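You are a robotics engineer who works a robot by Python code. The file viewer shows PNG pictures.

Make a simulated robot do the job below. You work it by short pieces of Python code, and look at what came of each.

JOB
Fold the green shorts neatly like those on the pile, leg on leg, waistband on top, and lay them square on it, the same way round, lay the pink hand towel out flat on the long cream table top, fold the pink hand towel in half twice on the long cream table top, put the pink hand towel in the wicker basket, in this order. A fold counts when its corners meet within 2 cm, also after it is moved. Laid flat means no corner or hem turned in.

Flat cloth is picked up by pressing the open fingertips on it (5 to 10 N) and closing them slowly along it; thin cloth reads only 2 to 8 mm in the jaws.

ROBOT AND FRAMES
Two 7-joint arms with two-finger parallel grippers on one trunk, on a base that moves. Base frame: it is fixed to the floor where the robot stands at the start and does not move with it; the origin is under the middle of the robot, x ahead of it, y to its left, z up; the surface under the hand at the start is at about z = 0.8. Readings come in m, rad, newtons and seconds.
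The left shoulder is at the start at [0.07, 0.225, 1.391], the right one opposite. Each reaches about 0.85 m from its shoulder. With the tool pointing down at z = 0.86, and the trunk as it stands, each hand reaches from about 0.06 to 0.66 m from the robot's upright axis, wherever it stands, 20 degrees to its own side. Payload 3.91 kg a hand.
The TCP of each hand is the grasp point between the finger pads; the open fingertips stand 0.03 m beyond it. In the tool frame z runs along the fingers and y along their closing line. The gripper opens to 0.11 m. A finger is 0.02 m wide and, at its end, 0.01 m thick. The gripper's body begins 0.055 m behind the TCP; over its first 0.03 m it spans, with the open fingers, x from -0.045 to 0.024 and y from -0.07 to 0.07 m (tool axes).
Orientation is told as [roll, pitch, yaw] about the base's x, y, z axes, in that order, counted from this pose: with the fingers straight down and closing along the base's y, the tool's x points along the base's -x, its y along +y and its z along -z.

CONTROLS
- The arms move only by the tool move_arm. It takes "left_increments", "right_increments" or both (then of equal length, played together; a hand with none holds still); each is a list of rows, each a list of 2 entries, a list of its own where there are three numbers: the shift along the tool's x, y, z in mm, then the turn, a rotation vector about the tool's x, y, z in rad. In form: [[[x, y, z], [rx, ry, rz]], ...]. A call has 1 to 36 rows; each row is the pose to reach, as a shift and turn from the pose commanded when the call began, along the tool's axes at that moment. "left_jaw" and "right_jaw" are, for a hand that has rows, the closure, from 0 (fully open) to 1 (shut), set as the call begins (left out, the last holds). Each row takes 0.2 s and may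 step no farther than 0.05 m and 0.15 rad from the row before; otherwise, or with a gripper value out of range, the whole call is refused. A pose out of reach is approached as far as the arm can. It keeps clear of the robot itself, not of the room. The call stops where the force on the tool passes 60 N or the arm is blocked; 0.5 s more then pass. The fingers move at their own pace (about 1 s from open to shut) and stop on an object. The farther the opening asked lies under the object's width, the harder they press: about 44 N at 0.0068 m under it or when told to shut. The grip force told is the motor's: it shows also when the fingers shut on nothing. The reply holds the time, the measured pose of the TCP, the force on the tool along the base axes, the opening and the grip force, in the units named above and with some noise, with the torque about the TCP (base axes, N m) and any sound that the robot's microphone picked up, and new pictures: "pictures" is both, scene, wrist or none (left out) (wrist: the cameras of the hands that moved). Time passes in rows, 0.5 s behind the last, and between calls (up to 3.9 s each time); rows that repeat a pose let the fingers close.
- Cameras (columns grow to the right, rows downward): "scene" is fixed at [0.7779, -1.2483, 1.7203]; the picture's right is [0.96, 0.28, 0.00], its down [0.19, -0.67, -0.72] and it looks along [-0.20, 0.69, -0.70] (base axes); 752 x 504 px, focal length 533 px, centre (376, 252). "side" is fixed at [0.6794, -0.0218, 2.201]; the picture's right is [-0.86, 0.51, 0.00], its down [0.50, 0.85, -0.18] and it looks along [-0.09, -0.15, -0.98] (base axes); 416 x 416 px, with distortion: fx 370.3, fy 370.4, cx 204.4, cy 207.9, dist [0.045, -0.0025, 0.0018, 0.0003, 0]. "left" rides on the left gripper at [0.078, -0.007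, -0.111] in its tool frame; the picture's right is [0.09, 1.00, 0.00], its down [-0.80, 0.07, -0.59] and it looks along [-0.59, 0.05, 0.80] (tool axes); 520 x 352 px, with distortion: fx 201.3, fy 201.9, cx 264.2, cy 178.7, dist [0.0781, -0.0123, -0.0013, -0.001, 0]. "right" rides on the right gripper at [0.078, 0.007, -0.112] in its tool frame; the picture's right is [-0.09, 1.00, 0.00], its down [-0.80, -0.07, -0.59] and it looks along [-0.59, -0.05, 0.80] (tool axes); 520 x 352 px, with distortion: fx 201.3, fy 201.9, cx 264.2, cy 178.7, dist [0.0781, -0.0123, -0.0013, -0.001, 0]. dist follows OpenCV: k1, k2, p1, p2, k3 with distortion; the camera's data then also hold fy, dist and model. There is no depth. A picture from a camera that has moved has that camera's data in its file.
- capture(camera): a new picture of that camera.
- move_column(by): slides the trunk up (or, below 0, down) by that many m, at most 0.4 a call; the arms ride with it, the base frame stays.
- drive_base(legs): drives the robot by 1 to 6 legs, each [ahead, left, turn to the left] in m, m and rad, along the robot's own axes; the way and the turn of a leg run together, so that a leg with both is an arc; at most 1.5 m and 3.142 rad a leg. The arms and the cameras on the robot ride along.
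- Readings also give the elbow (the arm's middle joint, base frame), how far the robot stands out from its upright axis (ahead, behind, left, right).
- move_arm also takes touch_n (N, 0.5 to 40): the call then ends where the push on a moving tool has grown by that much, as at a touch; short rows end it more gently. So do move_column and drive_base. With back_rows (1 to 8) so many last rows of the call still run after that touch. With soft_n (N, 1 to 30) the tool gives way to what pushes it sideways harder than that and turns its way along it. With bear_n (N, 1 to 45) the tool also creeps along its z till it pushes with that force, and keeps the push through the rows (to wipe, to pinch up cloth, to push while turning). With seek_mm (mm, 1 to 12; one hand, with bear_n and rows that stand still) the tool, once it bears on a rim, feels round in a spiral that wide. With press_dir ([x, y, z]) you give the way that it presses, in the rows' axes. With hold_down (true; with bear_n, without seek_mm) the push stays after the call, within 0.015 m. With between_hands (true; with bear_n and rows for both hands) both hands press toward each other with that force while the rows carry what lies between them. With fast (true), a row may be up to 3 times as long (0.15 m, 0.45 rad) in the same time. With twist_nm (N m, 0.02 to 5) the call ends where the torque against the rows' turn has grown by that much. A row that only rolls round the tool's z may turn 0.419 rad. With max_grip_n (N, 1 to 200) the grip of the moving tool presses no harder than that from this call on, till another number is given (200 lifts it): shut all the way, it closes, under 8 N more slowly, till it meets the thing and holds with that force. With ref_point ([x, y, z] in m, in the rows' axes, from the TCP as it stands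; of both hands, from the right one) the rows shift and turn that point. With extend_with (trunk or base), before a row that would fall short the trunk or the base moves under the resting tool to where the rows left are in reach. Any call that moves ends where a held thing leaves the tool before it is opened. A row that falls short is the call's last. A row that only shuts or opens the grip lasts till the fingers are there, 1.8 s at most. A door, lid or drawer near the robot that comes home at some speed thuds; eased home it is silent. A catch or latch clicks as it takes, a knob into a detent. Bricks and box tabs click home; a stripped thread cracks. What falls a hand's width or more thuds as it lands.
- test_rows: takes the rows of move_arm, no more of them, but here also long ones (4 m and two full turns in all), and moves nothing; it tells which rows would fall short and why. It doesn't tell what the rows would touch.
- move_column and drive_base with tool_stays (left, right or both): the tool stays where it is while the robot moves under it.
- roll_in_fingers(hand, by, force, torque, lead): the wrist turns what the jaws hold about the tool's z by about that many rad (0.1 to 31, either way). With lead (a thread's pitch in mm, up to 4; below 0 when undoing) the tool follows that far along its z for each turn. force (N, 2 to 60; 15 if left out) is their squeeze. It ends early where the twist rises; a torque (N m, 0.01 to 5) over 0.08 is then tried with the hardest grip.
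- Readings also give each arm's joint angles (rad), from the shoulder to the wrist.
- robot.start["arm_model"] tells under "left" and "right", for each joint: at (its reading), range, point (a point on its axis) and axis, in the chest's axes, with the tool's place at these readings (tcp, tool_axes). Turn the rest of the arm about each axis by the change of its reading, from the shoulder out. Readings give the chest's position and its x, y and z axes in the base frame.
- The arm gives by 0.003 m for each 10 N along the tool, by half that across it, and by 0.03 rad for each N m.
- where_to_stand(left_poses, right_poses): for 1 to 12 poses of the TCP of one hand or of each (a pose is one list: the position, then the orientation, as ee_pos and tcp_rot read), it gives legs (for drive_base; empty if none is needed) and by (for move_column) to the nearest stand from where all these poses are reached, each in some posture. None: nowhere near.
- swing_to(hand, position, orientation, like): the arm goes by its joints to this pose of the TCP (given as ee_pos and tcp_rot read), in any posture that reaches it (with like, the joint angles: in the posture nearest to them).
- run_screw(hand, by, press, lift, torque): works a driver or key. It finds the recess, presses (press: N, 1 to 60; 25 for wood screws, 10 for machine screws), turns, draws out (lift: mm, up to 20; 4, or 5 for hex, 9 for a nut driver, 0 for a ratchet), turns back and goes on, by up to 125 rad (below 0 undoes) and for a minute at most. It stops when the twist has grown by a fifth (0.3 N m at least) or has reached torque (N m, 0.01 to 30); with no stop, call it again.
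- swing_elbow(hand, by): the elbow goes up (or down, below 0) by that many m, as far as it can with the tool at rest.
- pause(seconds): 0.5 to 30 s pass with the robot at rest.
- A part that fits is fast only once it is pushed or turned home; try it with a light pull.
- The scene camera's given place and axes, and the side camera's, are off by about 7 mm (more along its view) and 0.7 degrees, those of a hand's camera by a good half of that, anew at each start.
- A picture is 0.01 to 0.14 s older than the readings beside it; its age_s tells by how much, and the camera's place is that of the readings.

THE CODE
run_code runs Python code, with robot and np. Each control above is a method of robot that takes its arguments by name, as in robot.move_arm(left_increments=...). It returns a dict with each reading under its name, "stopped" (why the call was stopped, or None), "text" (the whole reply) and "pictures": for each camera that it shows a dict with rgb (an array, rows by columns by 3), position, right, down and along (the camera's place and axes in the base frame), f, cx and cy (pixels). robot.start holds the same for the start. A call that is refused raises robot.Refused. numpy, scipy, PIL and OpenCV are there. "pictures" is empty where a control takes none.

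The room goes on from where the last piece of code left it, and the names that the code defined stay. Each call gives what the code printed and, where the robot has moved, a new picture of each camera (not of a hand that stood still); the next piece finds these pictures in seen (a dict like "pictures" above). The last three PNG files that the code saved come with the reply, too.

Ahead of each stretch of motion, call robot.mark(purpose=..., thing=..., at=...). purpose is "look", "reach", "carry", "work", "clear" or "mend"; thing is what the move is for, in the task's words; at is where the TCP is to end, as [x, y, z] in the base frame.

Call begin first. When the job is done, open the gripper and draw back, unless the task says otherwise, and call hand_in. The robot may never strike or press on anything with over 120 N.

Request:
begin()

```text
The code runs in /workdir/runs/start0.
clock: 0.0
left_ee_pos: [0.5603, 0.1315, 1.0188]
left_tcp_rot: [0.002, 0.002, 0.0]
left_force: [0.0, 0.0, 0.0]
left_wrist_torque: [0.0, 0.0, 0.0]
left_finger_gap: 0.11
left_finger_force: 0.1
left_joint angles: [0.454, -0.178, 0.054, 1.381, -0.628, -1.887, 0.634]
left_elbow: [0.218, 0.173, 1.134]
right_ee_pos: [0.4025, -0.1881, 1.0812]
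right_tcp_rot: [0.0, 0.0, -0.002]
right_force: [0.0, 0.0, 0.0]
right_wrist_torque: [0.0, 0.0, 0.0]
right_finger_gap: 0.11
right_finger_force: 0.2
right_joint angles: [1.731, 0.85, -1.918, 2.07, -1.321, -0.017, 2.772]
right_elbow: [0.28, -0.438, 1.419]
trunk travel left (down, up): [-0.886, 0.054]
robot x, y, heading: [0.0019, -0.0017, -0.005]
stands out: [0.61, 0.26, 0.29, 0.51]
chest position: [0.0058, -0.0012, 1.3911]
chest axes: [[1.0, 0.0, -0.0041], [0.0, 1.0, 0.0009], [0.0041, -0.0009, 1.0]]
at 0 s; pictures: scene, right, left, side
```

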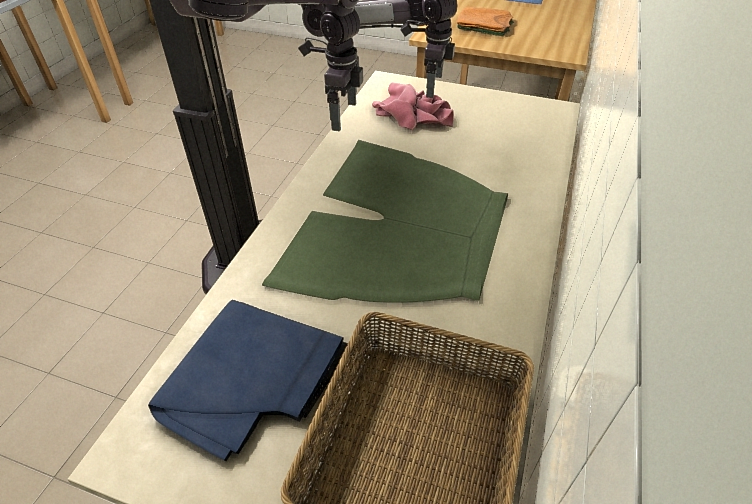

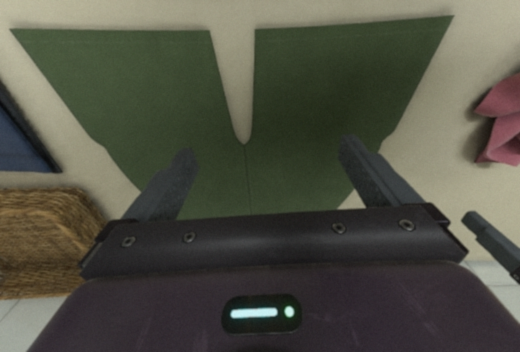

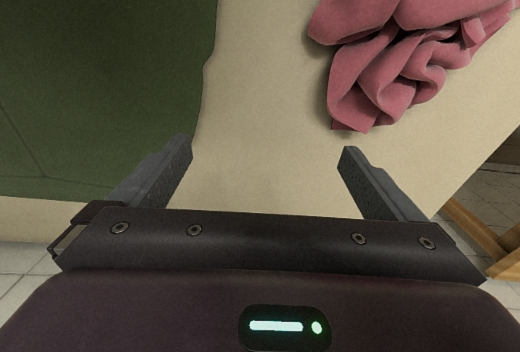

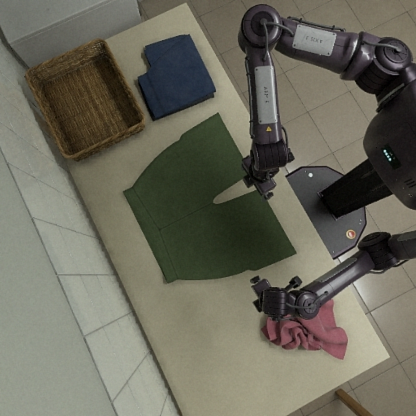

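```python
import cv2, json
from PIL import Image
print(robot.start.keys())
P=robot.start['pictures']
for k,v in P.items():
    print(k,{a:(b if a!='rgb' else b.shape) for a,b in v.items()})
print(robot.start['arm_model'])
def save(img,name,s=1,crop=None):
    if crop: img=img[crop[1]:crop[3],crop[0]:crop[2]]
    img=cv2.resize(img,None,fx=s,fy=s,interpolation=cv2.INTER_CUBIC)
    Image.fromarray(img).save(name)
save(P['scene']['rgb'],'a.png',5,(130,280,370,480))
save(P['side']['rgb'],'b.png',3)
save(P['scene']['rgb'],'c.png',3,(240,60,600,330))
```

```text
dict_keys(['stopped', 'text', 'clock', 'left_ee_pos', 'left_tcp_rot', 'left_force', 'left_wrist_torque', 'left_finger_gap', 'left_finger_force', 'left_joint angles', 'left_elbow', 'right_ee_pos', 'right_tcp_rot', 'right_force', 'right_wrist_torque', 'right_finger_gap', 'right_finger_force', 'right_joint angles', 'right_elbow', 'trunk travel left (down, up)', 'robot x, y, heading', 'stands out', 'chest position', 'chest axes', 'pictures', 'arm_model'])
scene {'position': array([ 0.7779, -1.2483,  1.7203]), 'right': array([0.9607, 0.2776, 0.    ]), 'down': array([ 0.1939, -0.6713, -0.7154]), 'along': array([-0.1986,  0.6873, -0.6987]), 'f': 533.2, 'cx': 376.0, 'cy': 252.0, 'age_s': 0.033, 'rgb': (504, 752, 3)}
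right {'position': array([ 0.3254, -0.1815,  1.1924]), 'right': array([8.89e-02, 9.96e-01, 2.00e-04]), 'down': array([ 0.8014, -0.0717,  0.5939]), 'along': array([ 0.5916, -0.0527, -0.8046]), 'f': 201.3, 'cx': 264.2, 'cy': 178.7, 'fy': 201.9, 'dist': array([ 0.0781, -0.0123, -0.0013, -0.001 ,  0.    ]), 'model': 'radial', 'age_s': 0.03, 'rgb': (352, 520, 3)}
left {'position': array([0.4818, 0.1238, 1.1306]), 'right': array([-8.880e-02,  9.961e-01,  9.000e-04]), 'down': array([0.802 , 0.0709, 0.5931]), 'along': array([ 0.5907,  0.0533, -0.8052]), 'f': 201.3, 'cx': 264.2, 'cy': 178.7, 'fy': 201.9, 'dist': array([ 0.0781, -0.0123, -0.0013, -0.001 ,  0.    ]), 'model': 'radial', 'age_s': 0.044, 'rgb': (352, 520, 3)}
side {'position': array([ 0.6794, -0.0218,  2.201 ]), 'right': array([-0.8595,  0.5112,  0.    ]), 'down': array([ 0.5031,  0.8459, -0.1769]), 'along': array([-0.0904, -0.1521, -0.9842]), 'f': 370.3, 'cx': 204.4, 'cy': 207.9, 'fy': 370.4, 'dist': array([ 0.045 , -0.0025,  0.0018,  0.0003,  0.    ]), 'model': 'radial', 'age_s': 0.034, 'rgb': (416, 416, 3)}
{'left': {'at': [0.45396, -0.17767, 0.05393, 1.37986, -0.62849, -1.88635, 0.63408], 'range': [[-1.15192, 2.96706], [-0.40143, 2.56563], [-2.56563, 2.56563], [0.03491, 2.51327], [-1.46608, 1.46608], [-2.00713, 2.00713], [-3.00197, 3.00197]], 'point': [[0.0642, 0.1562, 0.0003], [0.0642, 0.2262, 0.0003], [0.1034, 0.2102, -0.0792], [0.2128, 0.174, -0.2559], [0.4933, 0.1756, -0.2014], [0.5506, 0.1334, -0.1777], [0.5509, 0.1334, -0.2327]], 'axis': [[0.0, -1.0, 0.0009], [0.8969, 0.0004, 0.4422], [-0.4353, 0.1776, 0.8826], [-0.0298, -0.9827, 0.183], [-0.2567, 0.1845, 0.9487], [-0.5921, -0.8059, -0.0035], [-0.0069, 0.0008, 1.0]], 'slides': [False, False, False, False, False, False, False], 'tcp': [0.5519, 0.1333, -0.3677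], 'tool_axes': [[-1.0, -0.0004, -0.0069], [-0.0004, 1.0, -0.0008], [0.0069, -0.0008, -1.0]]}, 'right': {'at': [1.73154, 0.85067, -1.91759, 2.07048, -1.32174, -0.01763, 2.77193], 'range': [[-1.15192, 2.96706], [-0.40143, 2.56563], [-2.56563, 2.56563], [0.03491, 2.51327], [-1.46608, 1.46608], [-2.00713, 2.00713], [-3.00197, 3.00197]], 'point': [[0.0642, -0.1538, 0.0006], [0.0642, -0.2238, 0.0007], [0.1228, -0.2914, 0.0105], [0.2745, -0.4369, 0.0289], [0.3926, -0.1864, -0.0411], [0.392, -0.186, -0.1161], [0.3924, -0.1861, -0.1711]], 'axis': [[0.0, -1.0, 0.0009], [0.1641, -0.0009, -0.9864], [0.6506, -0.7516, 0.1089], [0.0976, 0.2249, 0.9695], [0.9319, -0.3625, -0.0097], [0.3625, 0.932, 0.0016], [0.008, -0.0014, -1.0]], 'slides': [False, False, False, False, False, False, False], 'tcp': [0.3935, -0.1863, -0.3061], 'tool_axes': [[-1.0, 0.0014, -0.008], [0.0014, 1.0, -0.0014], [0.008, -0.0014, -1.0]]}}
at 0 s; pictures: a.png, b.png, c.png
```

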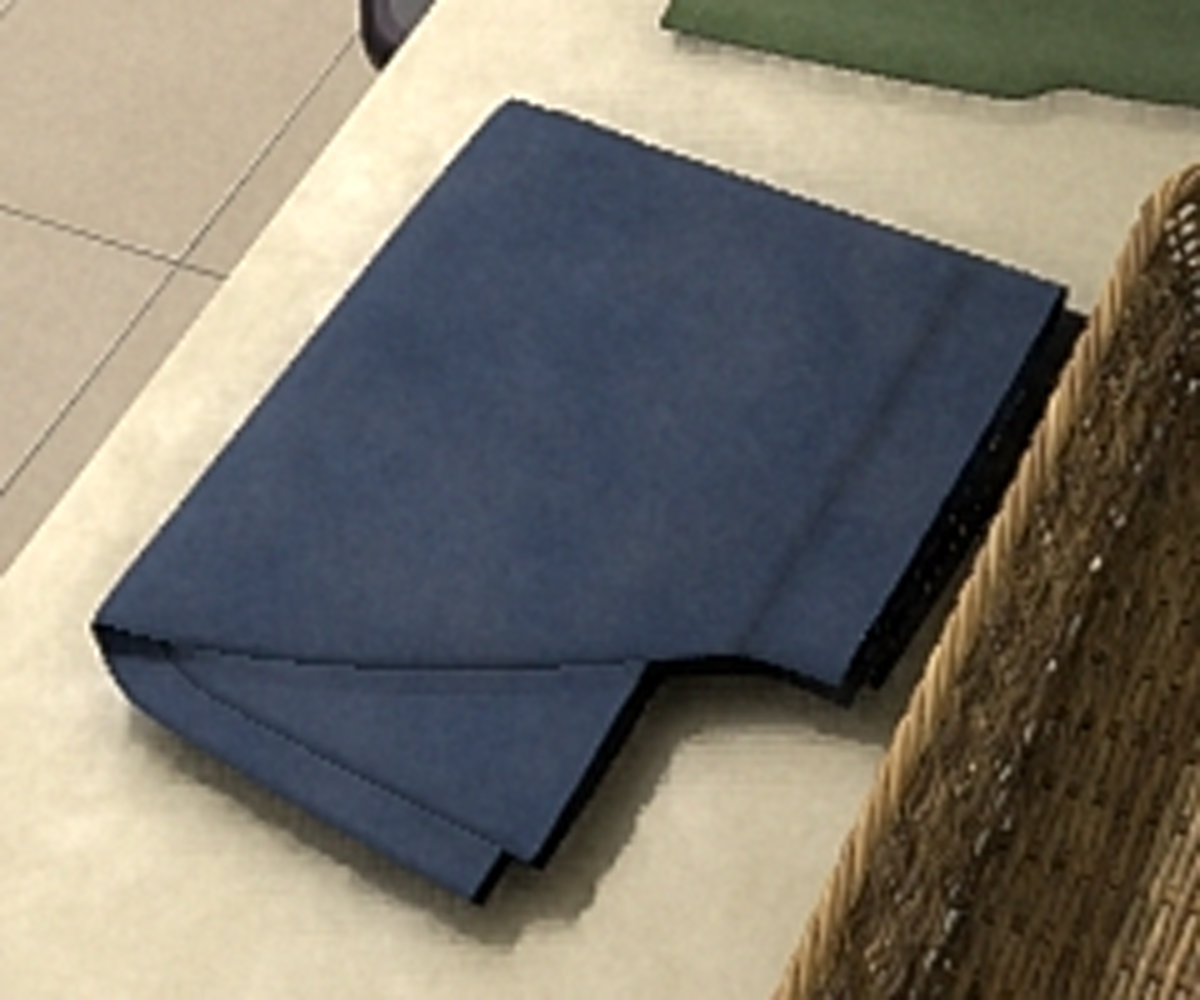

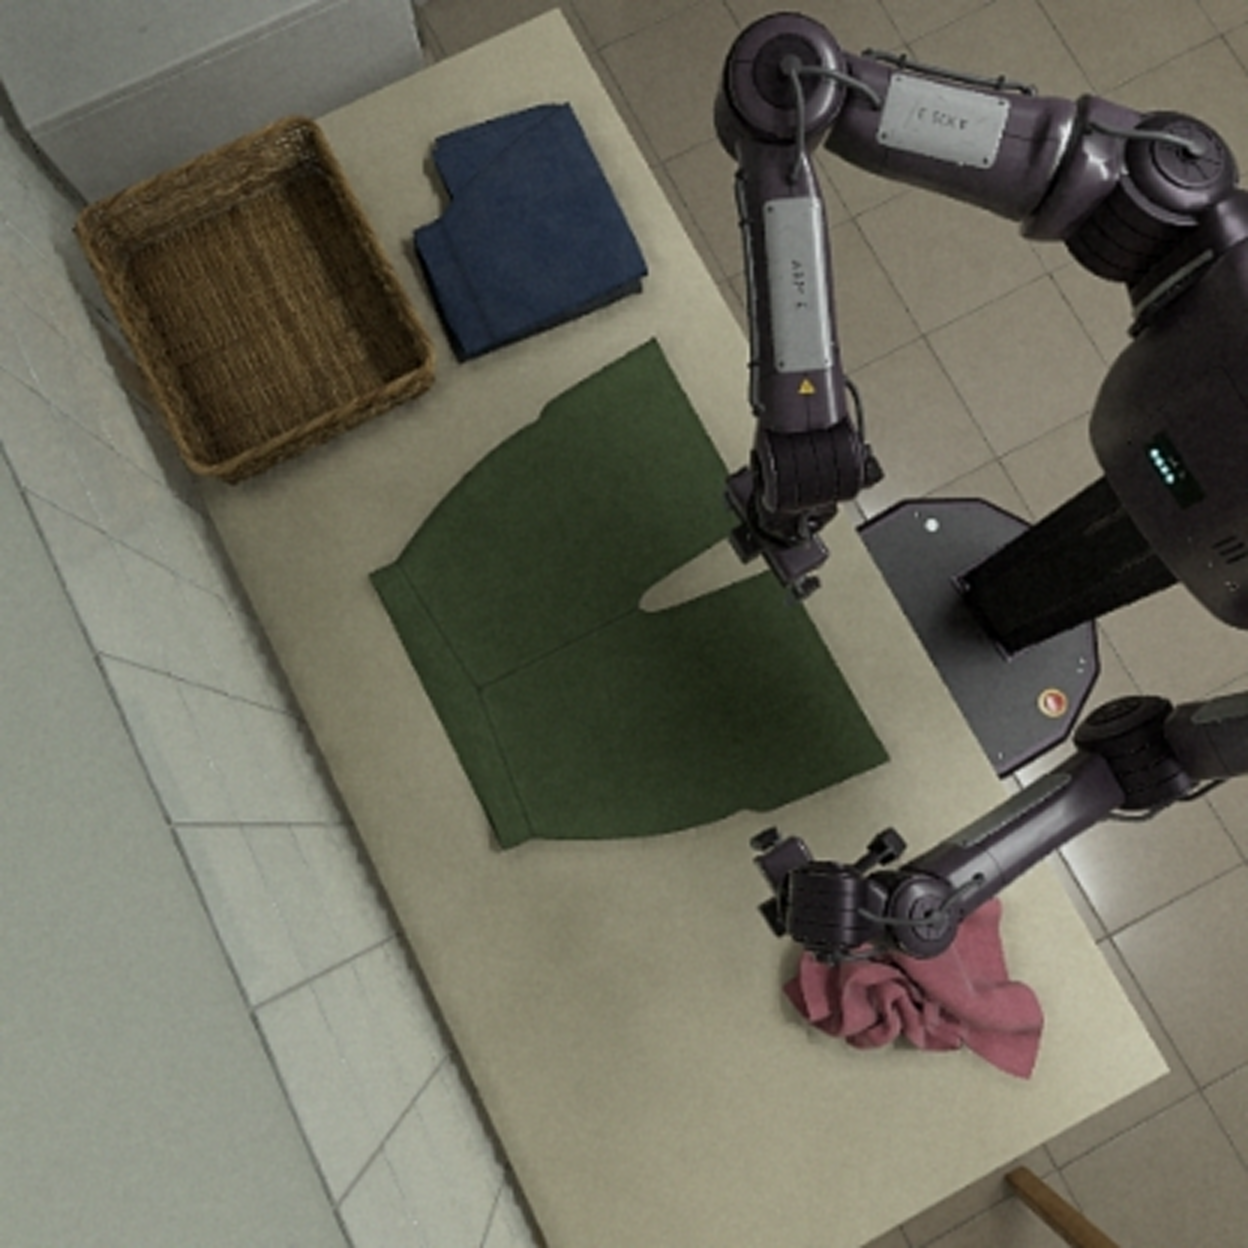

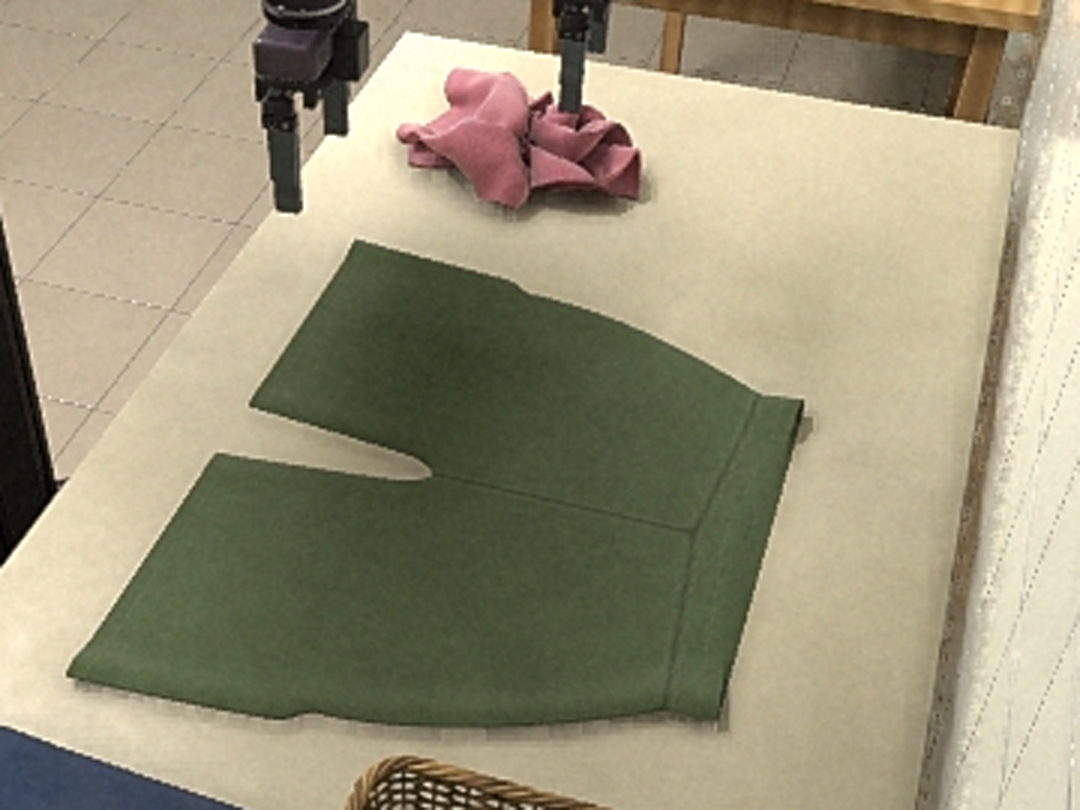

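```python
from scipy.spatial.transform import Rotation as Rot
def K(c): return np.array([[c['f'],0,c['cx']],[0,c.get('fy',c['f']),c['cy']],[0,0,1.]])
def Dd(c): return np.array(c.get('dist',np.zeros(5)),float)
def RC(c): return np.array([c['right'],c['down'],c['along']],float)
def proj(c,X):
    X=np.asarray(X,float); sh=X.shape[:-1]
    Y=(X.reshape(-1,3)-c['position'])@RC(c).T
    x=Y[:,0]/Y[:,2]; y=Y[:,1]/Y[:,2]; k1,k2,p1,p2,k3=Dd(c)
    r2=x*x+y*y; r2c=np.minimum(r2,4); d=1+k1*r2c+k2*r2c**2+k3*r2c**3
    xd=x*d+2*p1*x*y+p2*(r2+2*x*x); yd=y*d+p1*(r2+2*y*y)+2*p2*x*y
    uv=np.stack([c['f']*xd+c['cx'],c.get('fy',c['f'])*yd+c['cy']],-1)
    uv[Y[:,2]<=0.01]=-1e4
    return uv.reshape(sh+(2,))
def ray(c,uv):
    p=cv2.undistortPointsIter(np.array([[uv]],float),K(c),Dd(c),None,None,(3,50,1e-9))[0,0]
    d=RC(c).T@np.array([p[0],p[1],1]); return d/np.linalg.norm(d)
def hit(c,uv,z=0.8):
    d=ray(c,uv); return c['position']+d*(z-c['position'][2])/d[2]
def tri(*obs):
    A=np.zeros((3,3));b=np.zeros(3)
    for c,uv in obs:
        d=ray(c,uv);M=np.eye(3)-np.outer(d,d);A+=M;b+=M@c['position']
    X=np.linalg.solve(A,b)
    return X,[np.round(proj(c,X)-uv,1) for c,uv in obs]
def ortho(c,x0,x1,y0,y1,z=0.8,res=0.001,grid=0.05,name=None,pts=None,gain=1):
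    # up = +x, left = +y
    xs=np.arange(x1,x0,-res); ys=np.arange(y1,y0,-res)
    Y,X=np.meshgrid(ys,xs); uv=proj(c,np.stack([X,Y,np.full_like(X,z)],-1)).astype(np.float32)
    im=cv2.remap(c['rgb'],uv[...,0],uv[...,1],cv2.INTER_CUBIC)
    if gain!=1: im=(255*(im/255.)**(1/gain)).astype(np.uint8)
    if grid:
        ov=im.copy()
        for x in np.arange(np.ceil(x0/grid)*grid,x1,grid):
            r=int(round((x1-x)/res)); cv2.line(ov,(0,r),(im.shape[1],r),(255,255,255),1)
        for y in np.arange(np.ceil(y0/grid)*grid,y1,grid):
            r=int(round((y1-y)/res)); cv2.line(ov,(r,0),(r,im.shape[0]),(255,255,255),1)
        im=cv2.addWeighted(im,0.78,ov,0.22,0)
        for x in np.arange(np.ceil(x0/grid)*grid,x1,grid):
            r=int(round((x1-x)/res)); cv2.putText(im,'%.2f'%x,(2,r-2),0,0.4,(255,255,0),1)
        for y in np.arange(np.ceil(y0/grid)*grid,y1,grid):
            r=int(round((y1-y)/res)); cv2.putText(im,'%.2f'%y,(r-15,12),0,0.4,(255,255,0),1)
    if pts is not None:
        for p in pts: cv2.circle(im,(int(round((y1-p[1])/res)),int(round((x1-p[0])/res))),4,(255,0,0),1)
    if name: Image.fromarray(im).save(name)
    return im
np.set_printoptions(precision=4,suppress=True,linewidth=160)
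ortho(P['side'],0.15,1.05,-1.0,0.7,res=0.00125,name='a.png',gain=1.3)
ortho(P['scene'],0.15,1.05,-1.0,0.7,res=0.00125,name='b.png')
ortho(P['right'],0.15,1.05,-1.0,0.7,res=0.00125,name='c.png',gain=1.3)
sc,sd,rc,lc=P['scene'],P['side'],P['right'],P['left']
def s3(u,v): return ((u+.5)/3-.5,(v+.5)/3-.5)
def c3(u,v): return (240+(u+.5)/3-.5,60+(v+.5)/3-.5)
print(tri((sc,c3(67,675)),(sd,s3(655,338)),(rc,(10,29))))
print(tri((sc,c3(357,240)),(sd,s3(889,760)),(rc,(453,15))))
print(tri((sc,c3(431,472)),(sd,s3(639,605)),(rc,(245,144))))
print(tri((sc,c3(803,400)),(sd,s3(502,850))))
print(tri((sc,c3(720,718)),(sd,s3(369,576))))
print(tri((sc,c3(406,32)),(sd,s3(1170,1071))))
print(tri((sc,(68,480)),(sd,s3(559,8))))
```

```text
(array([ 0.308 , -0.5378,  0.8206]), [array([2. , 0.6]), array([ 0.4, -0.1]), array([-3.9, -2.5])])
(array([0.3451, 0.0784, 0.8283]), [array([1.7, 1.7]), array([ 0.6, -1.7]), array([ 6.4, -1.5])])
(array([ 0.5087, -0.2384,  0.8237]), [array([1.1, 0.6]), array([ 1.2, -0.1]), array([-0.8,  0.9])])
(array([ 0.8058, -0.0656,  0.838 ]), [array([1.7, 0.1]), array([ 1. , -0.7])])
(array([ 0.7859, -0.447 ,  0.8256]), [array([0.8, 0.1]), array([ 0.4, -0.3])])
(array([0.2643, 0.5385, 0.8315]), [array([1.7, 0.4]), array([ 1.5, -1.2])])
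(array([ 0.1693, -1.0303,  0.8077]), [array([0.3, 0.1]), array([ 0. , -0.1])])
at 0 s; pictures: a.png, b.png, c.png
```

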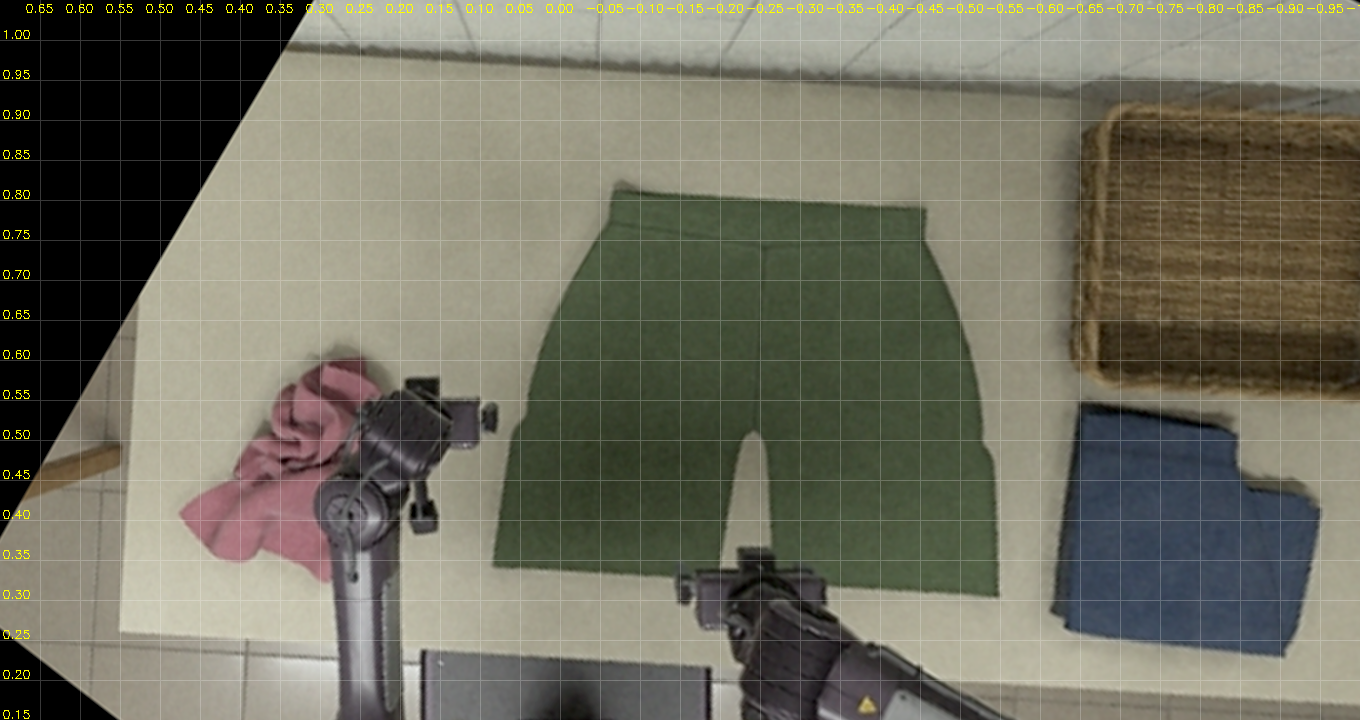

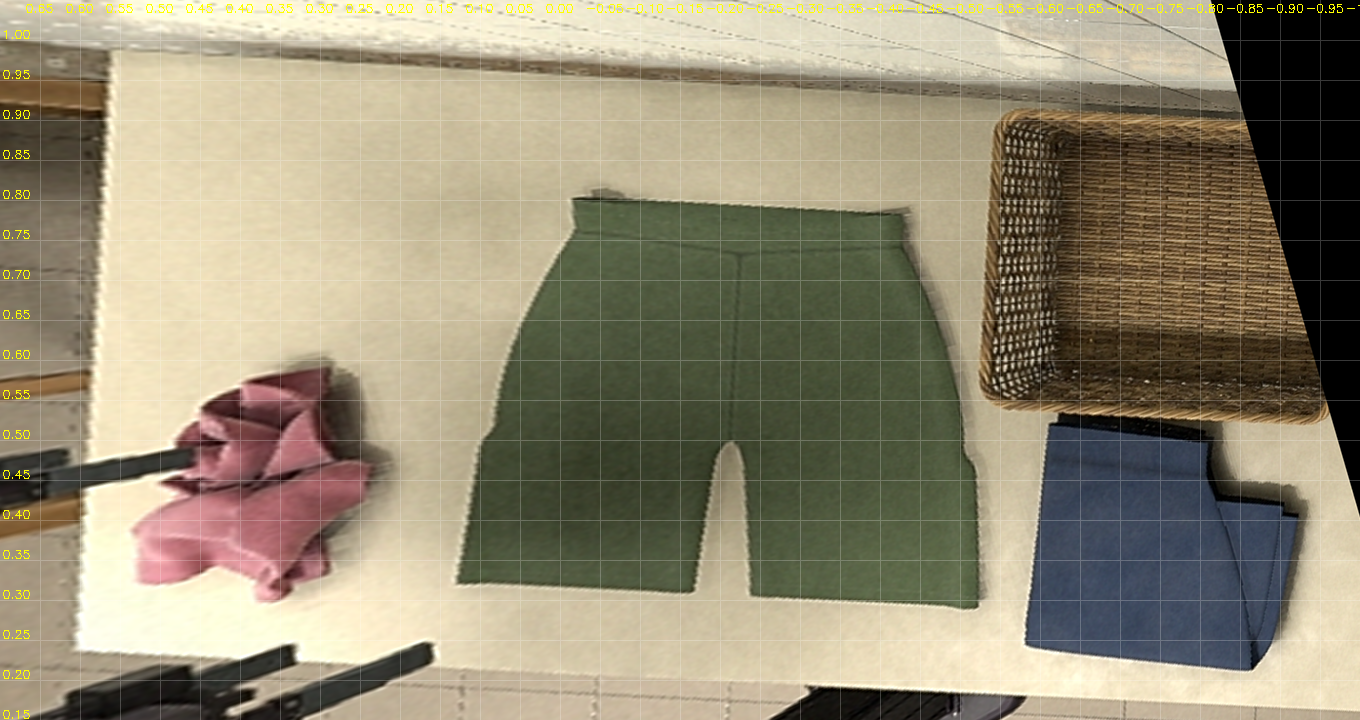

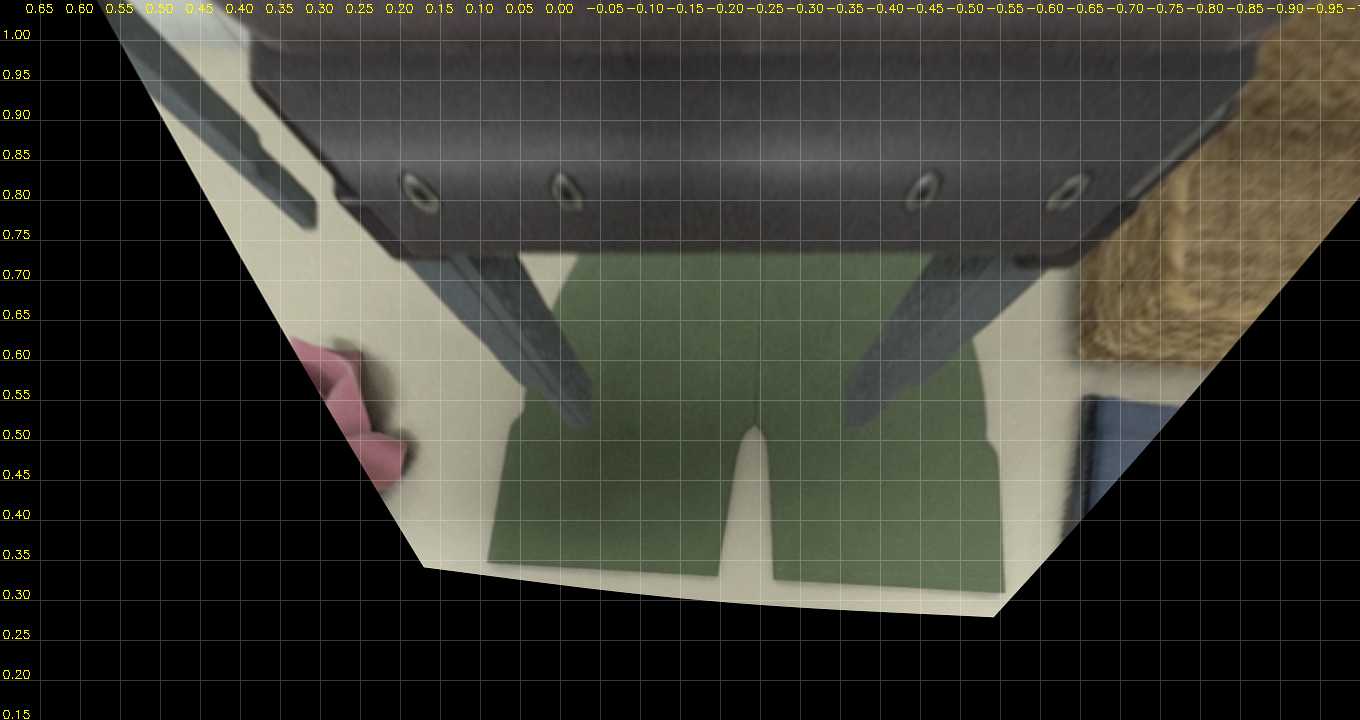

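```python
import time,datetime
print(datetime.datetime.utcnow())
def cap(cam,n=6):
    L=[]
    for i in range(n):
        r=robot.capture(camera=cam); c=r['pictures'][cam]; L.append(c['rgb'].astype(float))
    c=dict(c); c['rgb']=np.clip(np.mean(L,0),0,255).astype(np.uint8); return c
r=robot.capture(camera='scene'); print(r.keys()); print(r['text'])
A0={k:cap(k) for k in ['scene','side','left','right']}
def gam(im,g): return (255*(im/255.)**(1/g)).astype(np.uint8)
save(gam(A0['scene']['rgb'],1.7),'a.png',6,(135,285,360,475))
save(gam(A0['side']['rgb'],1.6),'b.png',10,(120,20,235,135))
save(gam(A0['left']['rgb'],1.2),'c.png',2.5)
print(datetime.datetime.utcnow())
```

```text
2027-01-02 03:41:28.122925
dict_keys(['stopped', 'text', 'taken', 'pictures'])
taken
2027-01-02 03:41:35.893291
at 0 s; pictures: a.png, b.png, c.png
```

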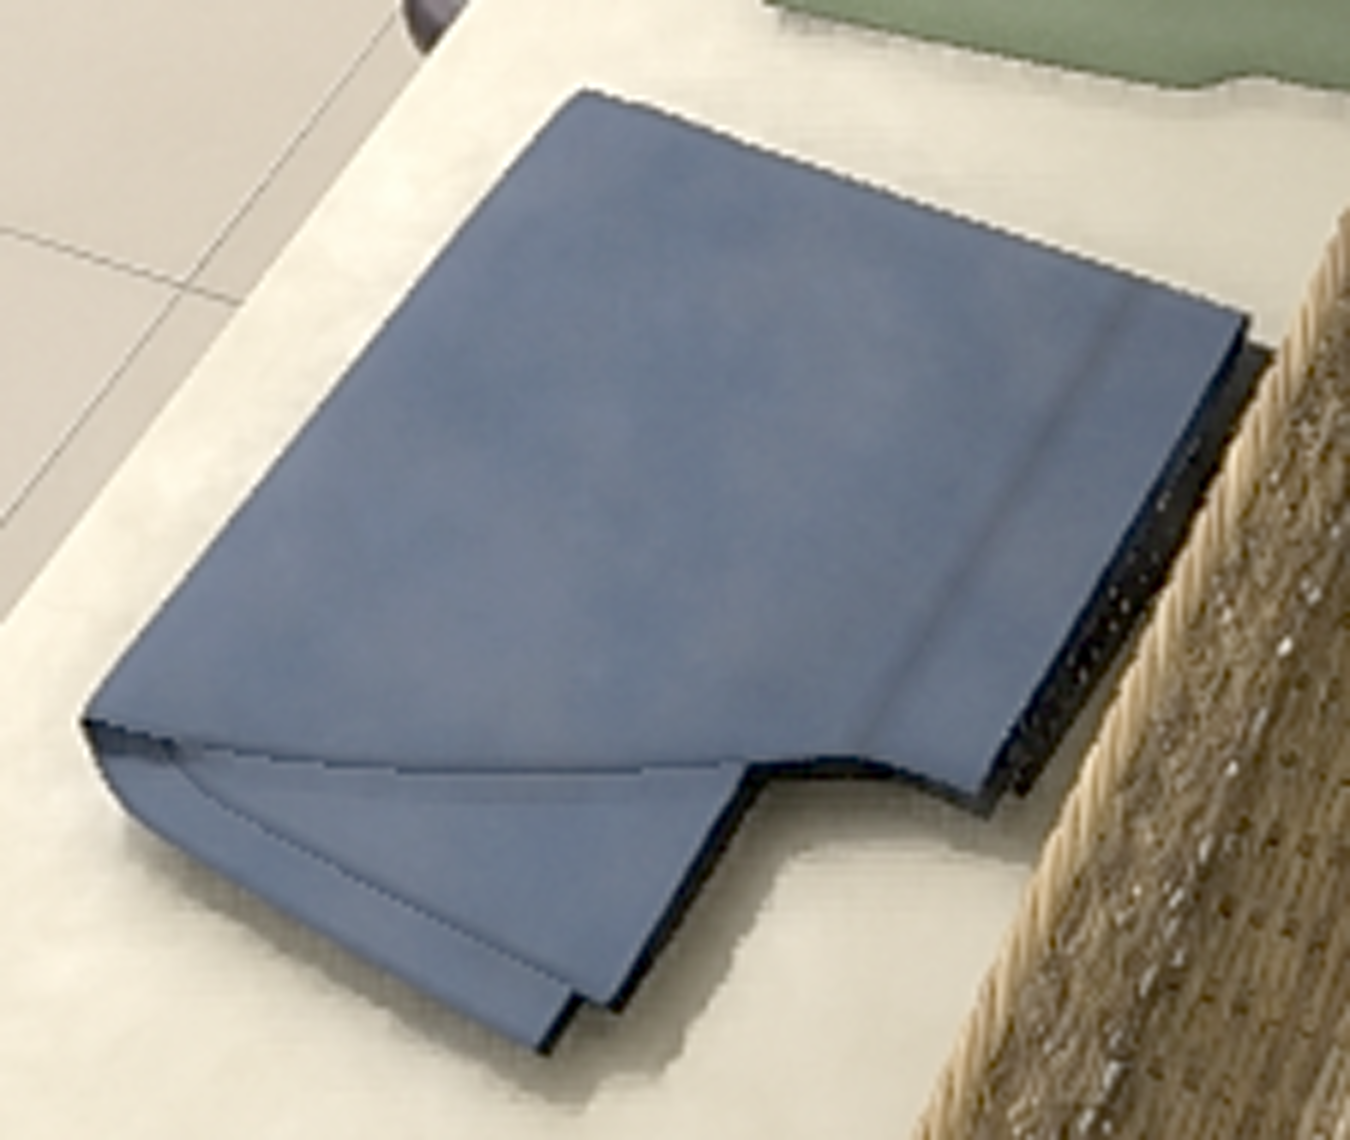

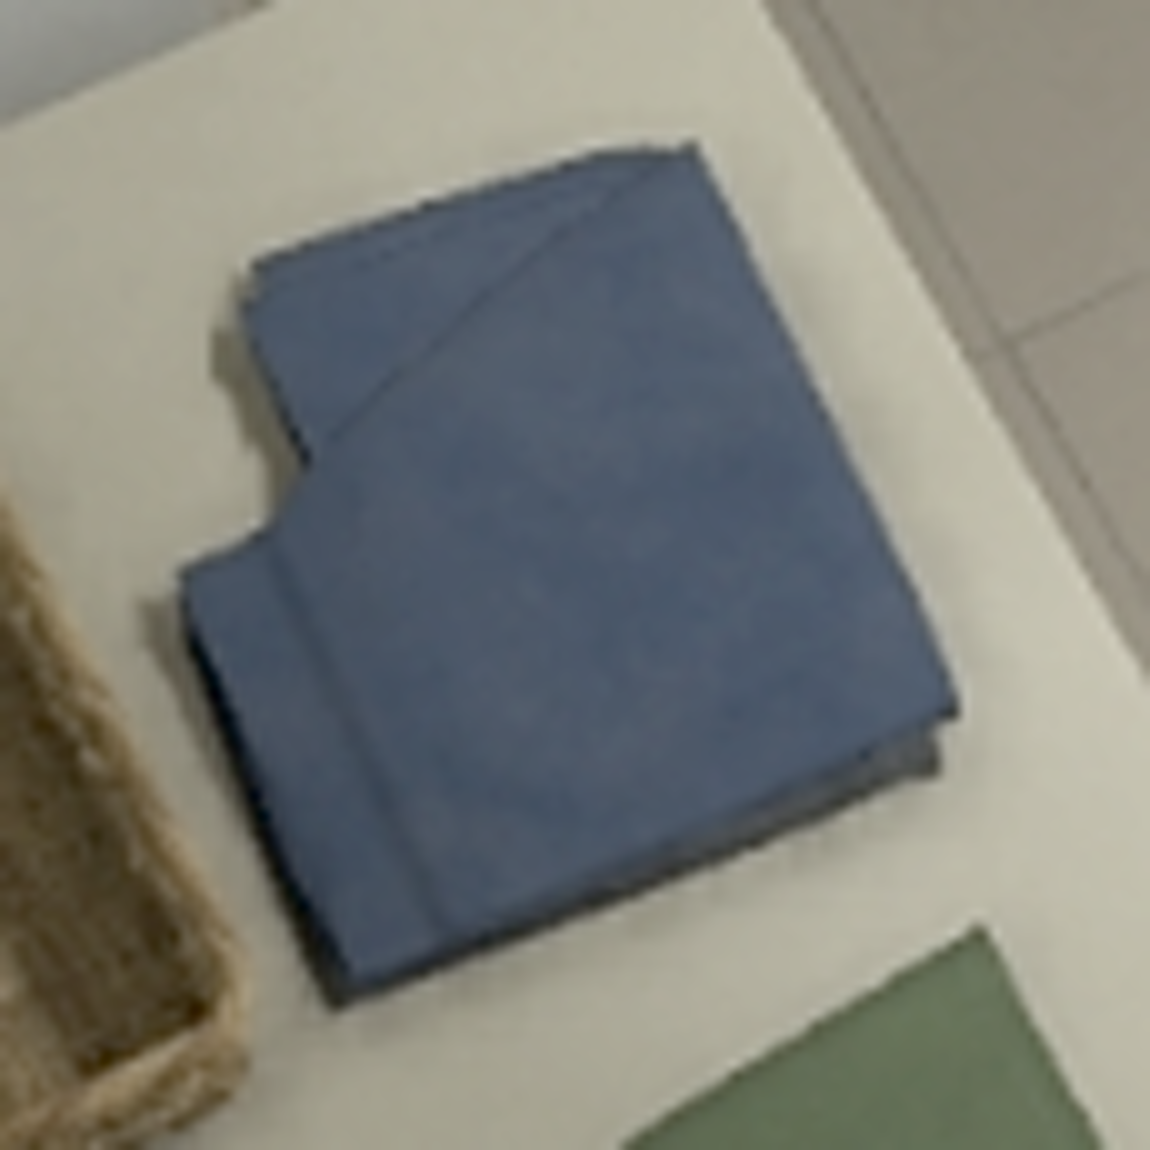

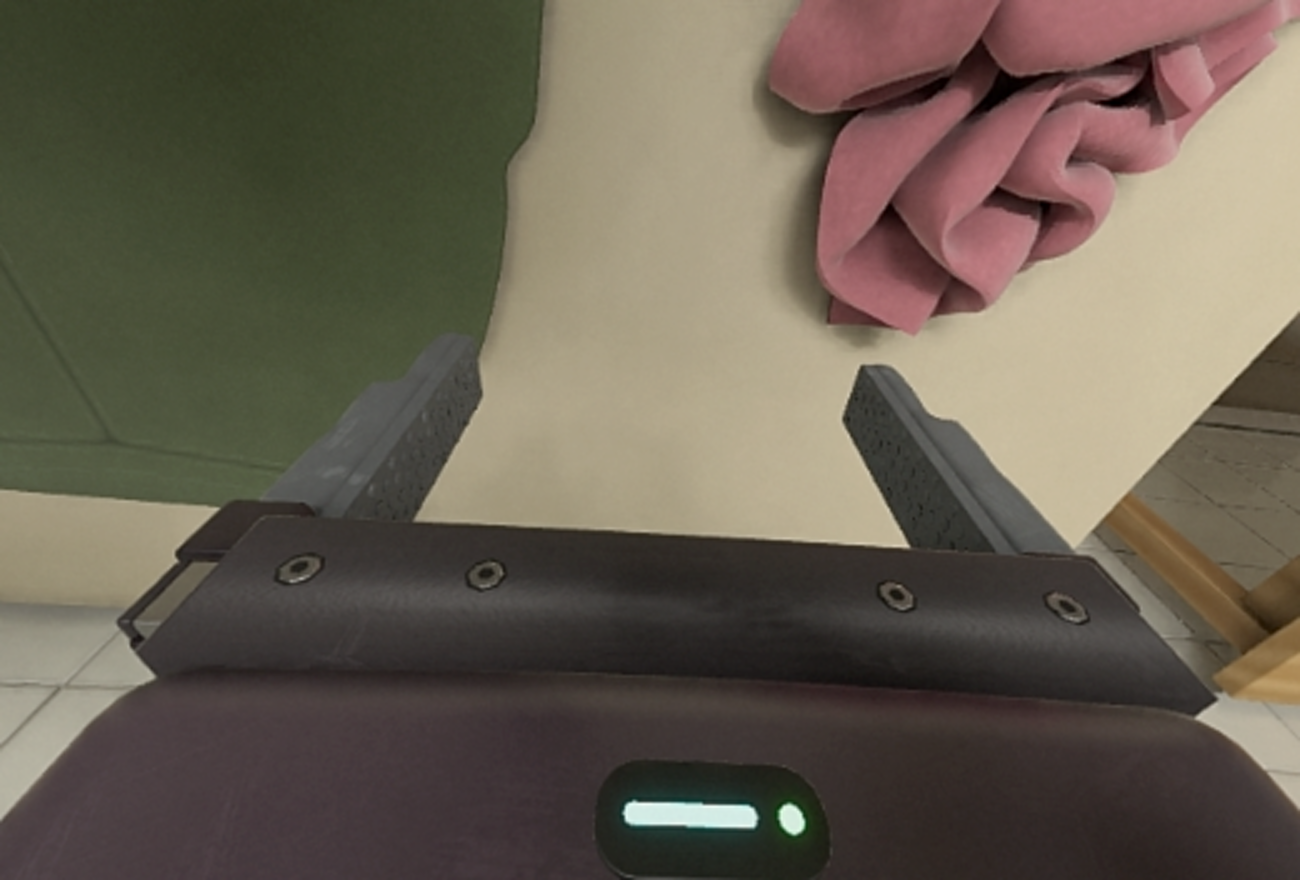

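```python
def tiles(items,name,h=14,s=8,cols=6,g=1.3):
    T=[]
    for lab,c,uv in items:
        M=np.array([[1/s,0,uv[0]-h],[0,1/s,uv[1]-h]])
        im=cv2.warpAffine(gam(c['rgb'],g),M,(2*h*s,2*h*s),flags=cv2.INTER_CUBIC|cv2.WARP_INVERSE_MAP)
        m=h*s
        for a,b in [((m-14,m),(m-4,m)),((m+4,m),(m+14,m)),((m,m-14),(m,m-4)),((m,m+4),(m,m+14))]: cv2.line(im,a,b,(255,0,0),1)
        cv2.putText(im,lab,(3,14),0,0.45,(255,255,0),1); im[-1]=0; im[:,-1]=0
        T.append(im)
    while len(T)%cols: T.append(np.zeros_like(T[0]))
    Image.fromarray(np.vstack([np.hstack(T[i:i+cols]) for i in range(0,len(T),cols)])).save(name)
obs={
'RHO':{'scene':c3(66,676),'side':s3(655,338),'right':(10,29)},
'RHI':{'scene':c3(216,453),'right':(209.5,29.5)},
'LHI':{'scene':c3(249,405),'right':(255,28.5)},
'LHO':{'scene':c3(357,240),'side':s3(889,760),'right':(453,15)},
'CR':{'scene':c3(431,472),'side':s3(639,605),'right':(245,144)},
'WJ':{'scene':c3(694,530),'side':s3(481,688),'left':(44,176)},
'LN':{'scene':c3(527,293),'side':s3(748,810),'left':(202.5,66)},
'T1':{'scene':c3(406,32),'side':s3(1170,1071)},
'T2':{'scene':(68,480),'side':s3(559,8)},
'LW':{'scene':c3(803,400),'side':s3(502,850)},
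'RW':{'scene':c3(720,718),'side':s3(369,576)},
}
it=[(k+' '+cn,A0[cn],uv) for k,o in obs.items() for cn,uv in o.items()]
tiles(it,'a.png')
# finger tips
def Rtool(rpy): return Rot.from_euler('xyz',rpy).as_matrix()@np.diag([-1.,1,-1])
st=robot.start; it=[]
for h in ['left','right']:
    R=Rtool(st[h+'_tcp_rot']);p=np.array(st[h+'_ee_pos'])
    for sy in (-1,1):
        X=p+R@np.array([0,sy*0.06,0.03])
        for cn in ['scene',h]:
            it.append((h+str(sy)+cn,A0[cn],proj(A0[cn],X))); print(h,sy,cn,it[-1][2])
tiles(it,'b.png',h=20,s=7,cols=4)
```

```text
left -1 scene [433.3811 104.3123]
left -1 left [187.7125 146.277 ]
left 1 scene [441.827   84.3053]
left 1 left [339.0867 158.3638]
right -1 scene [339.9595 136.8296]
right -1 right [189.6231 156.8135]
right 1 scene [355.8562 111.3451]
right 1 right [342.3769 144.9313]
at 0 s; pictures: a.png, b.png
```

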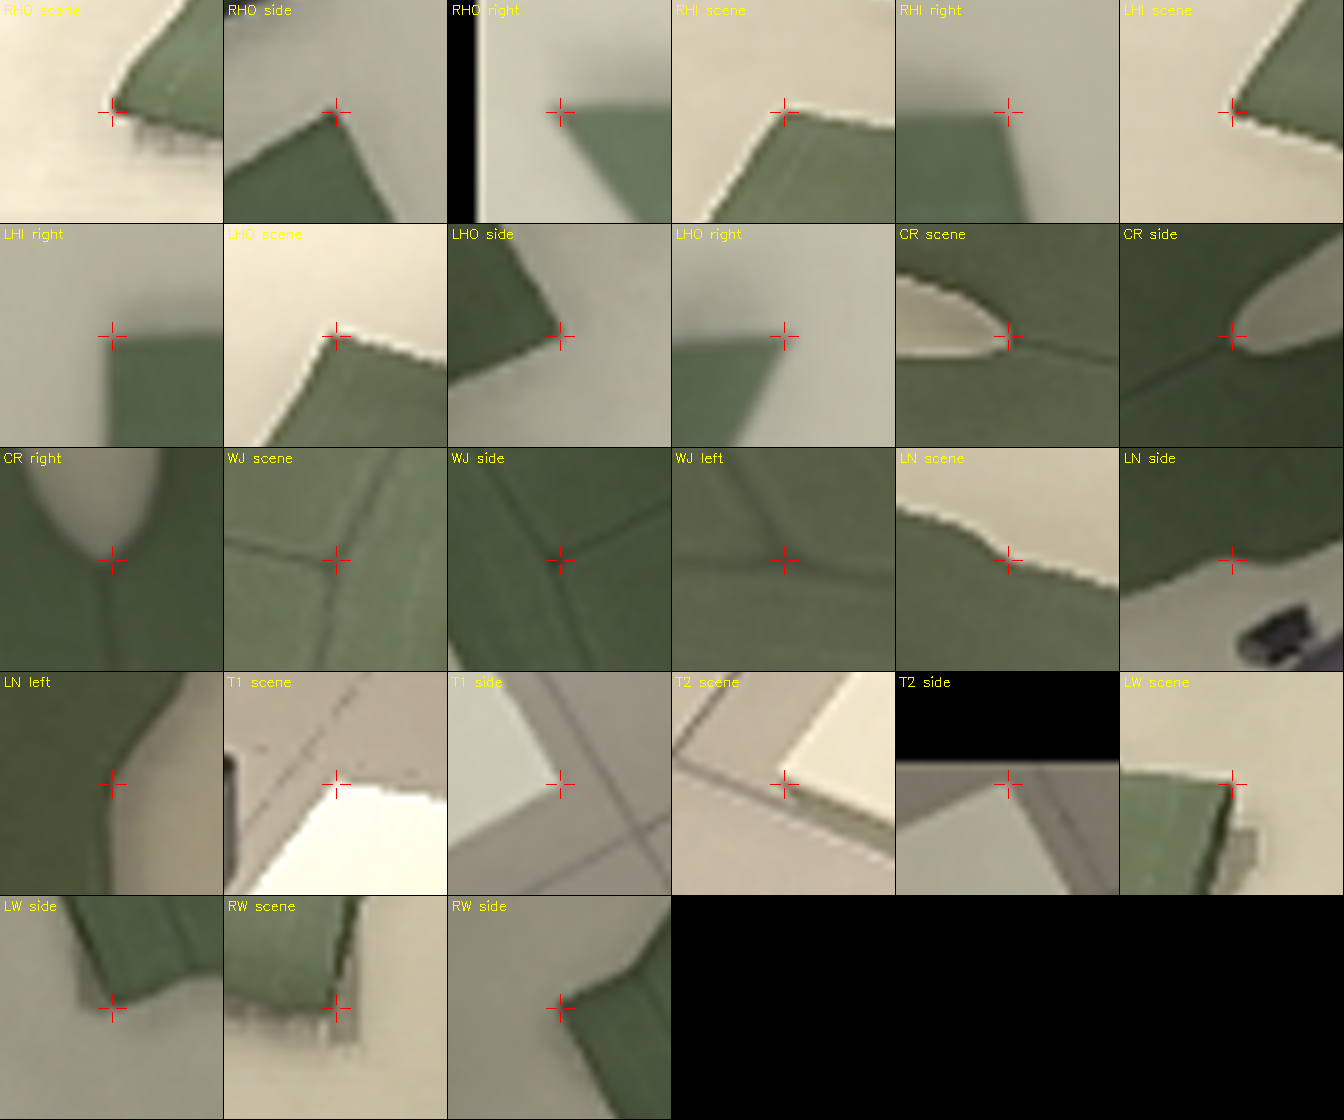

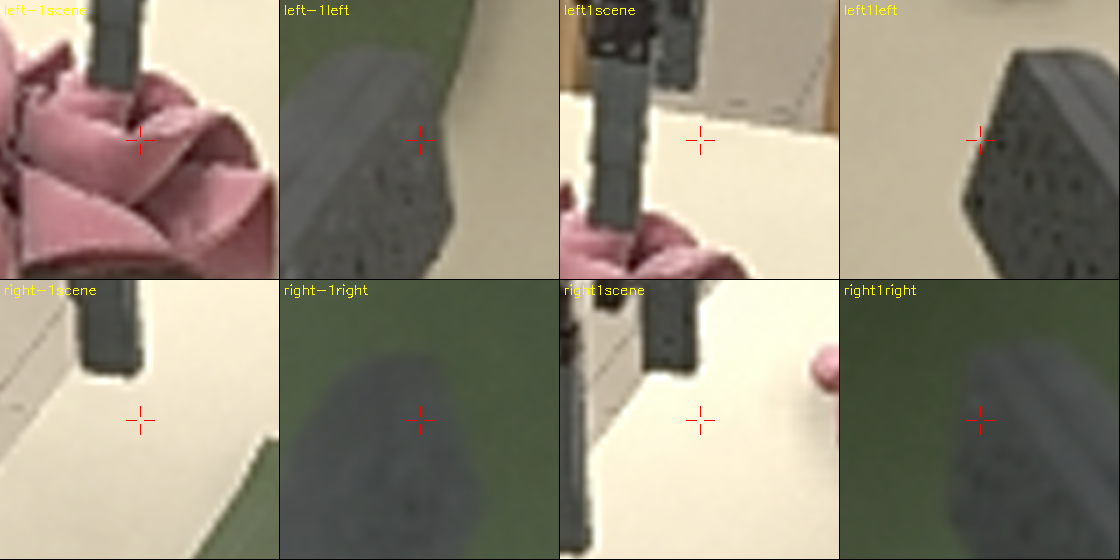

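```python
from scipy.optimize import least_squares
def adj(k,cn,du,dv): u=obs[k][cn]; obs[k][cn]=(u[0]+du,u[1]+dv)
adj('RHO','side',-0.3,-0.2);adj('RHO','right',-1.2,-0.8);adj('RHI','scene',-0.5,0);adj('RHI','right',-0.6,0.3);adj('LHI','right',-0.7,0)
adj('LHO','scene',-0.6,-0.4);adj('LHO','right',0.4,0);adj('CR','scene',0,0.4);adj('CR','side',0,0.3);adj('CR','right',-1,0)
adj('WJ','scene',-0.3,1.0);adj('WJ','side',-0.2,0.4);adj('WJ','left',0,0.5);adj('T1','scene',-0.3,0);adj('T1','side',-0.4,0);adj('T2','scene',-0.9,-1.2);adj('T2','side',-0.4,0)
adj('LW','scene',0.2,-0.3)
del obs['LN']; del obs['RW']; del obs['LW']
fing=[]
def tp(h,v): return np.array(st[h+'_ee_pos'])+Rtool(st[h+'_tcp_rot'])@np.array(v)
fing+=[('scene',tp('left',[0,-.065,.03]),(429.5,97.2),.7),('scene',tp('left',[0,.055,.03]),(438.5,77.2),.7),('scene',tp('right',[0,-.065,.03]),(336,130.7),.7),('scene',tp('right',[0,.055,.03]),(351.7,104.6),.7)]
fing+=[('left',tp('left',[.01,.055,.03]),(343.8,145.8),1.5),('left',tp('left',[-.01,.055,.03]),(336.7,167.7),1.5),('left',tp('left',[.01,-.055,.03]),(189.4,135.6),1.5),('left',tp('left',[-.01,-.055,.03]),(192.7,156.3),1.5)]
fing+=[('right',tp('right',[.01,.055,.03]),(341.2,134.2),2),('right',tp('right',[-.01,.055,.03]),(337.8,158.5),2),('right',tp('right',[.01,-.055,.03]),(191.7,147.5),2),('right',tp('right',[-.01,-.055,.03]),(198.9,168.2),2)]
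CN=['scene','side','left','right']
def corr(c,x):
    c=dict(c); R0=RC(c); c['position']=np.array(c['position'])+R0.T@x[:3]
    R=Rot.from_rotvec(x[3:6]).as_matrix()@R0; c['right'],c['down'],c['along']=R; return c
keys=list(obs)
X0=np.array([tri(*[(A0[cn],uv) for cn,uv in obs[k].items()])[0] for k in keys])
def resid(v,zt=None,verbose=False):
    cs={cn:corr(A0[cn],v[6*i:6*i+6]) for i,cn in enumerate(CN)}
    X=v[25:].reshape(-1,3); z0=v[24]; r=[]
    for i,cn in enumerate(CN):
        f=1 if i<2 else .55
        r+=list(v[6*i:6*i+3]/(np.array([.005,.005,.01])*f))+list(v[6*i+3:6*i+6]/(.009*f))
    for k,x in zip(keys,X):
        for cn,uv in obs[k].items():
            e=proj(cs[cn],x)-uv; r+=list(e/0.5)
            if verbose: print(k,cn,e.round(1),x)
        r.append((x[2]-z0)/.0005 if k[0]=='T' else (x[2]-z0-.005)/.003)
    for cn,x,uv,s in fing:
        e=proj(cs[cn],x)-uv; r+=list(e/s)
        if verbose: print(cn,e.round(1))
    r.append((z0-0.8)/0.02 if zt is None else (z0-zt)/0.001)
    return np.array(r)
sol=least_squares(resid,np.r_[np.zeros(24),0.8,X0.ravel()]); resid(sol.x,verbose=True)
print(sol.x[:24].reshape(4,6),sol.x[24],sol.cost)
CX={cn:sol.x[6*i:6*i+6] for i,cn in enumerate(CN)}
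print(np.sqrt(np.diag(np.linalg.inv(sol.jac.T@sol.jac)))[24:34])
```

```text
RHO scene [-0.2  0. ] [ 0.3114 -0.5458  0.8063]
RHO side [ 0. -0.] [ 0.3114 -0.5458  0.8063]
RHO right [0.1 0. ] [ 0.3114 -0.5458  0.8063]
RHI scene [ 0.6 -0.2] [ 0.3273 -0.2658  0.8026]
RHI right [-0.2 -0.2] [ 0.3273 -0.2658  0.8026]
LHI scene [-0.5 -0. ] [ 0.3314 -0.1973  0.8039]
LHI right [0.1 0.2] [ 0.3314 -0.1973  0.8039]
LHO scene [0.3 0.3] [0.3478 0.0835 0.8059]
LHO side [ 0.3 -0.2] [0.3478 0.0835 0.8059]
LHO right [ 0. -0.] [0.3478 0.0835 0.8059]
CR scene [-0.1  0. ] [ 0.5159 -0.2418  0.8041]
CR side [0.2 0.2] [ 0.5159 -0.2418  0.8041]
CR right [-0.1  0.1] [ 0.5159 -0.2418  0.8041]
WJ scene [ 0.1 -0.2] [ 0.7456 -0.2535  0.8046]
WJ side [-0.5  0.1] [ 0.7456 -0.2535  0.8046]
WJ left [-0.  -0.3] [ 0.7456 -0.2535  0.8046]
T1 scene [ 0.  -0.3] [0.2664 0.5508 0.7993]
T1 side [-0.1 -0.1] [0.2664 0.5508 0.7993]
T2 scene [0. 0.] [ 0.1739 -1.0373  0.7994]
T2 side [0.1 0. ] [ 0.1739 -1.0373  0.7994]
scene [0.2 0.5]
scene [-0.3  0.3]
scene [-0.3 -0.3]
scene [0.  0.1]
left [-0.1 -0.3]
left [-1.3  0.9]
left [ 0.3 -1.8]
left [0.8 2.4]
right [-0.1 -0.1]
right [-0.5 -0.3]
right [-0.1 -1.4]
right [0.3 0.3]
[[ 0.      0.0024 -0.0005  0.0117 -0.0063 -0.0005]
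 [-0.0002  0.0002 -0.0017  0.0014  0.0029  0.001 ]
 [-0.0012 -0.0006  0.0099 -0.0036  0.0021 -0.0066]
 [-0.0015 -0.0017  0.004   0.0012 -0.0019 -0.    ]] 0.7993907645687186 12.763731380781147
[0.0021 0.0017 0.0023 0.0021 0.0013 0.0014 0.0022 0.0013 0.0013 0.0023]
at 0 s; pictures: none, as the robot has not moved
```

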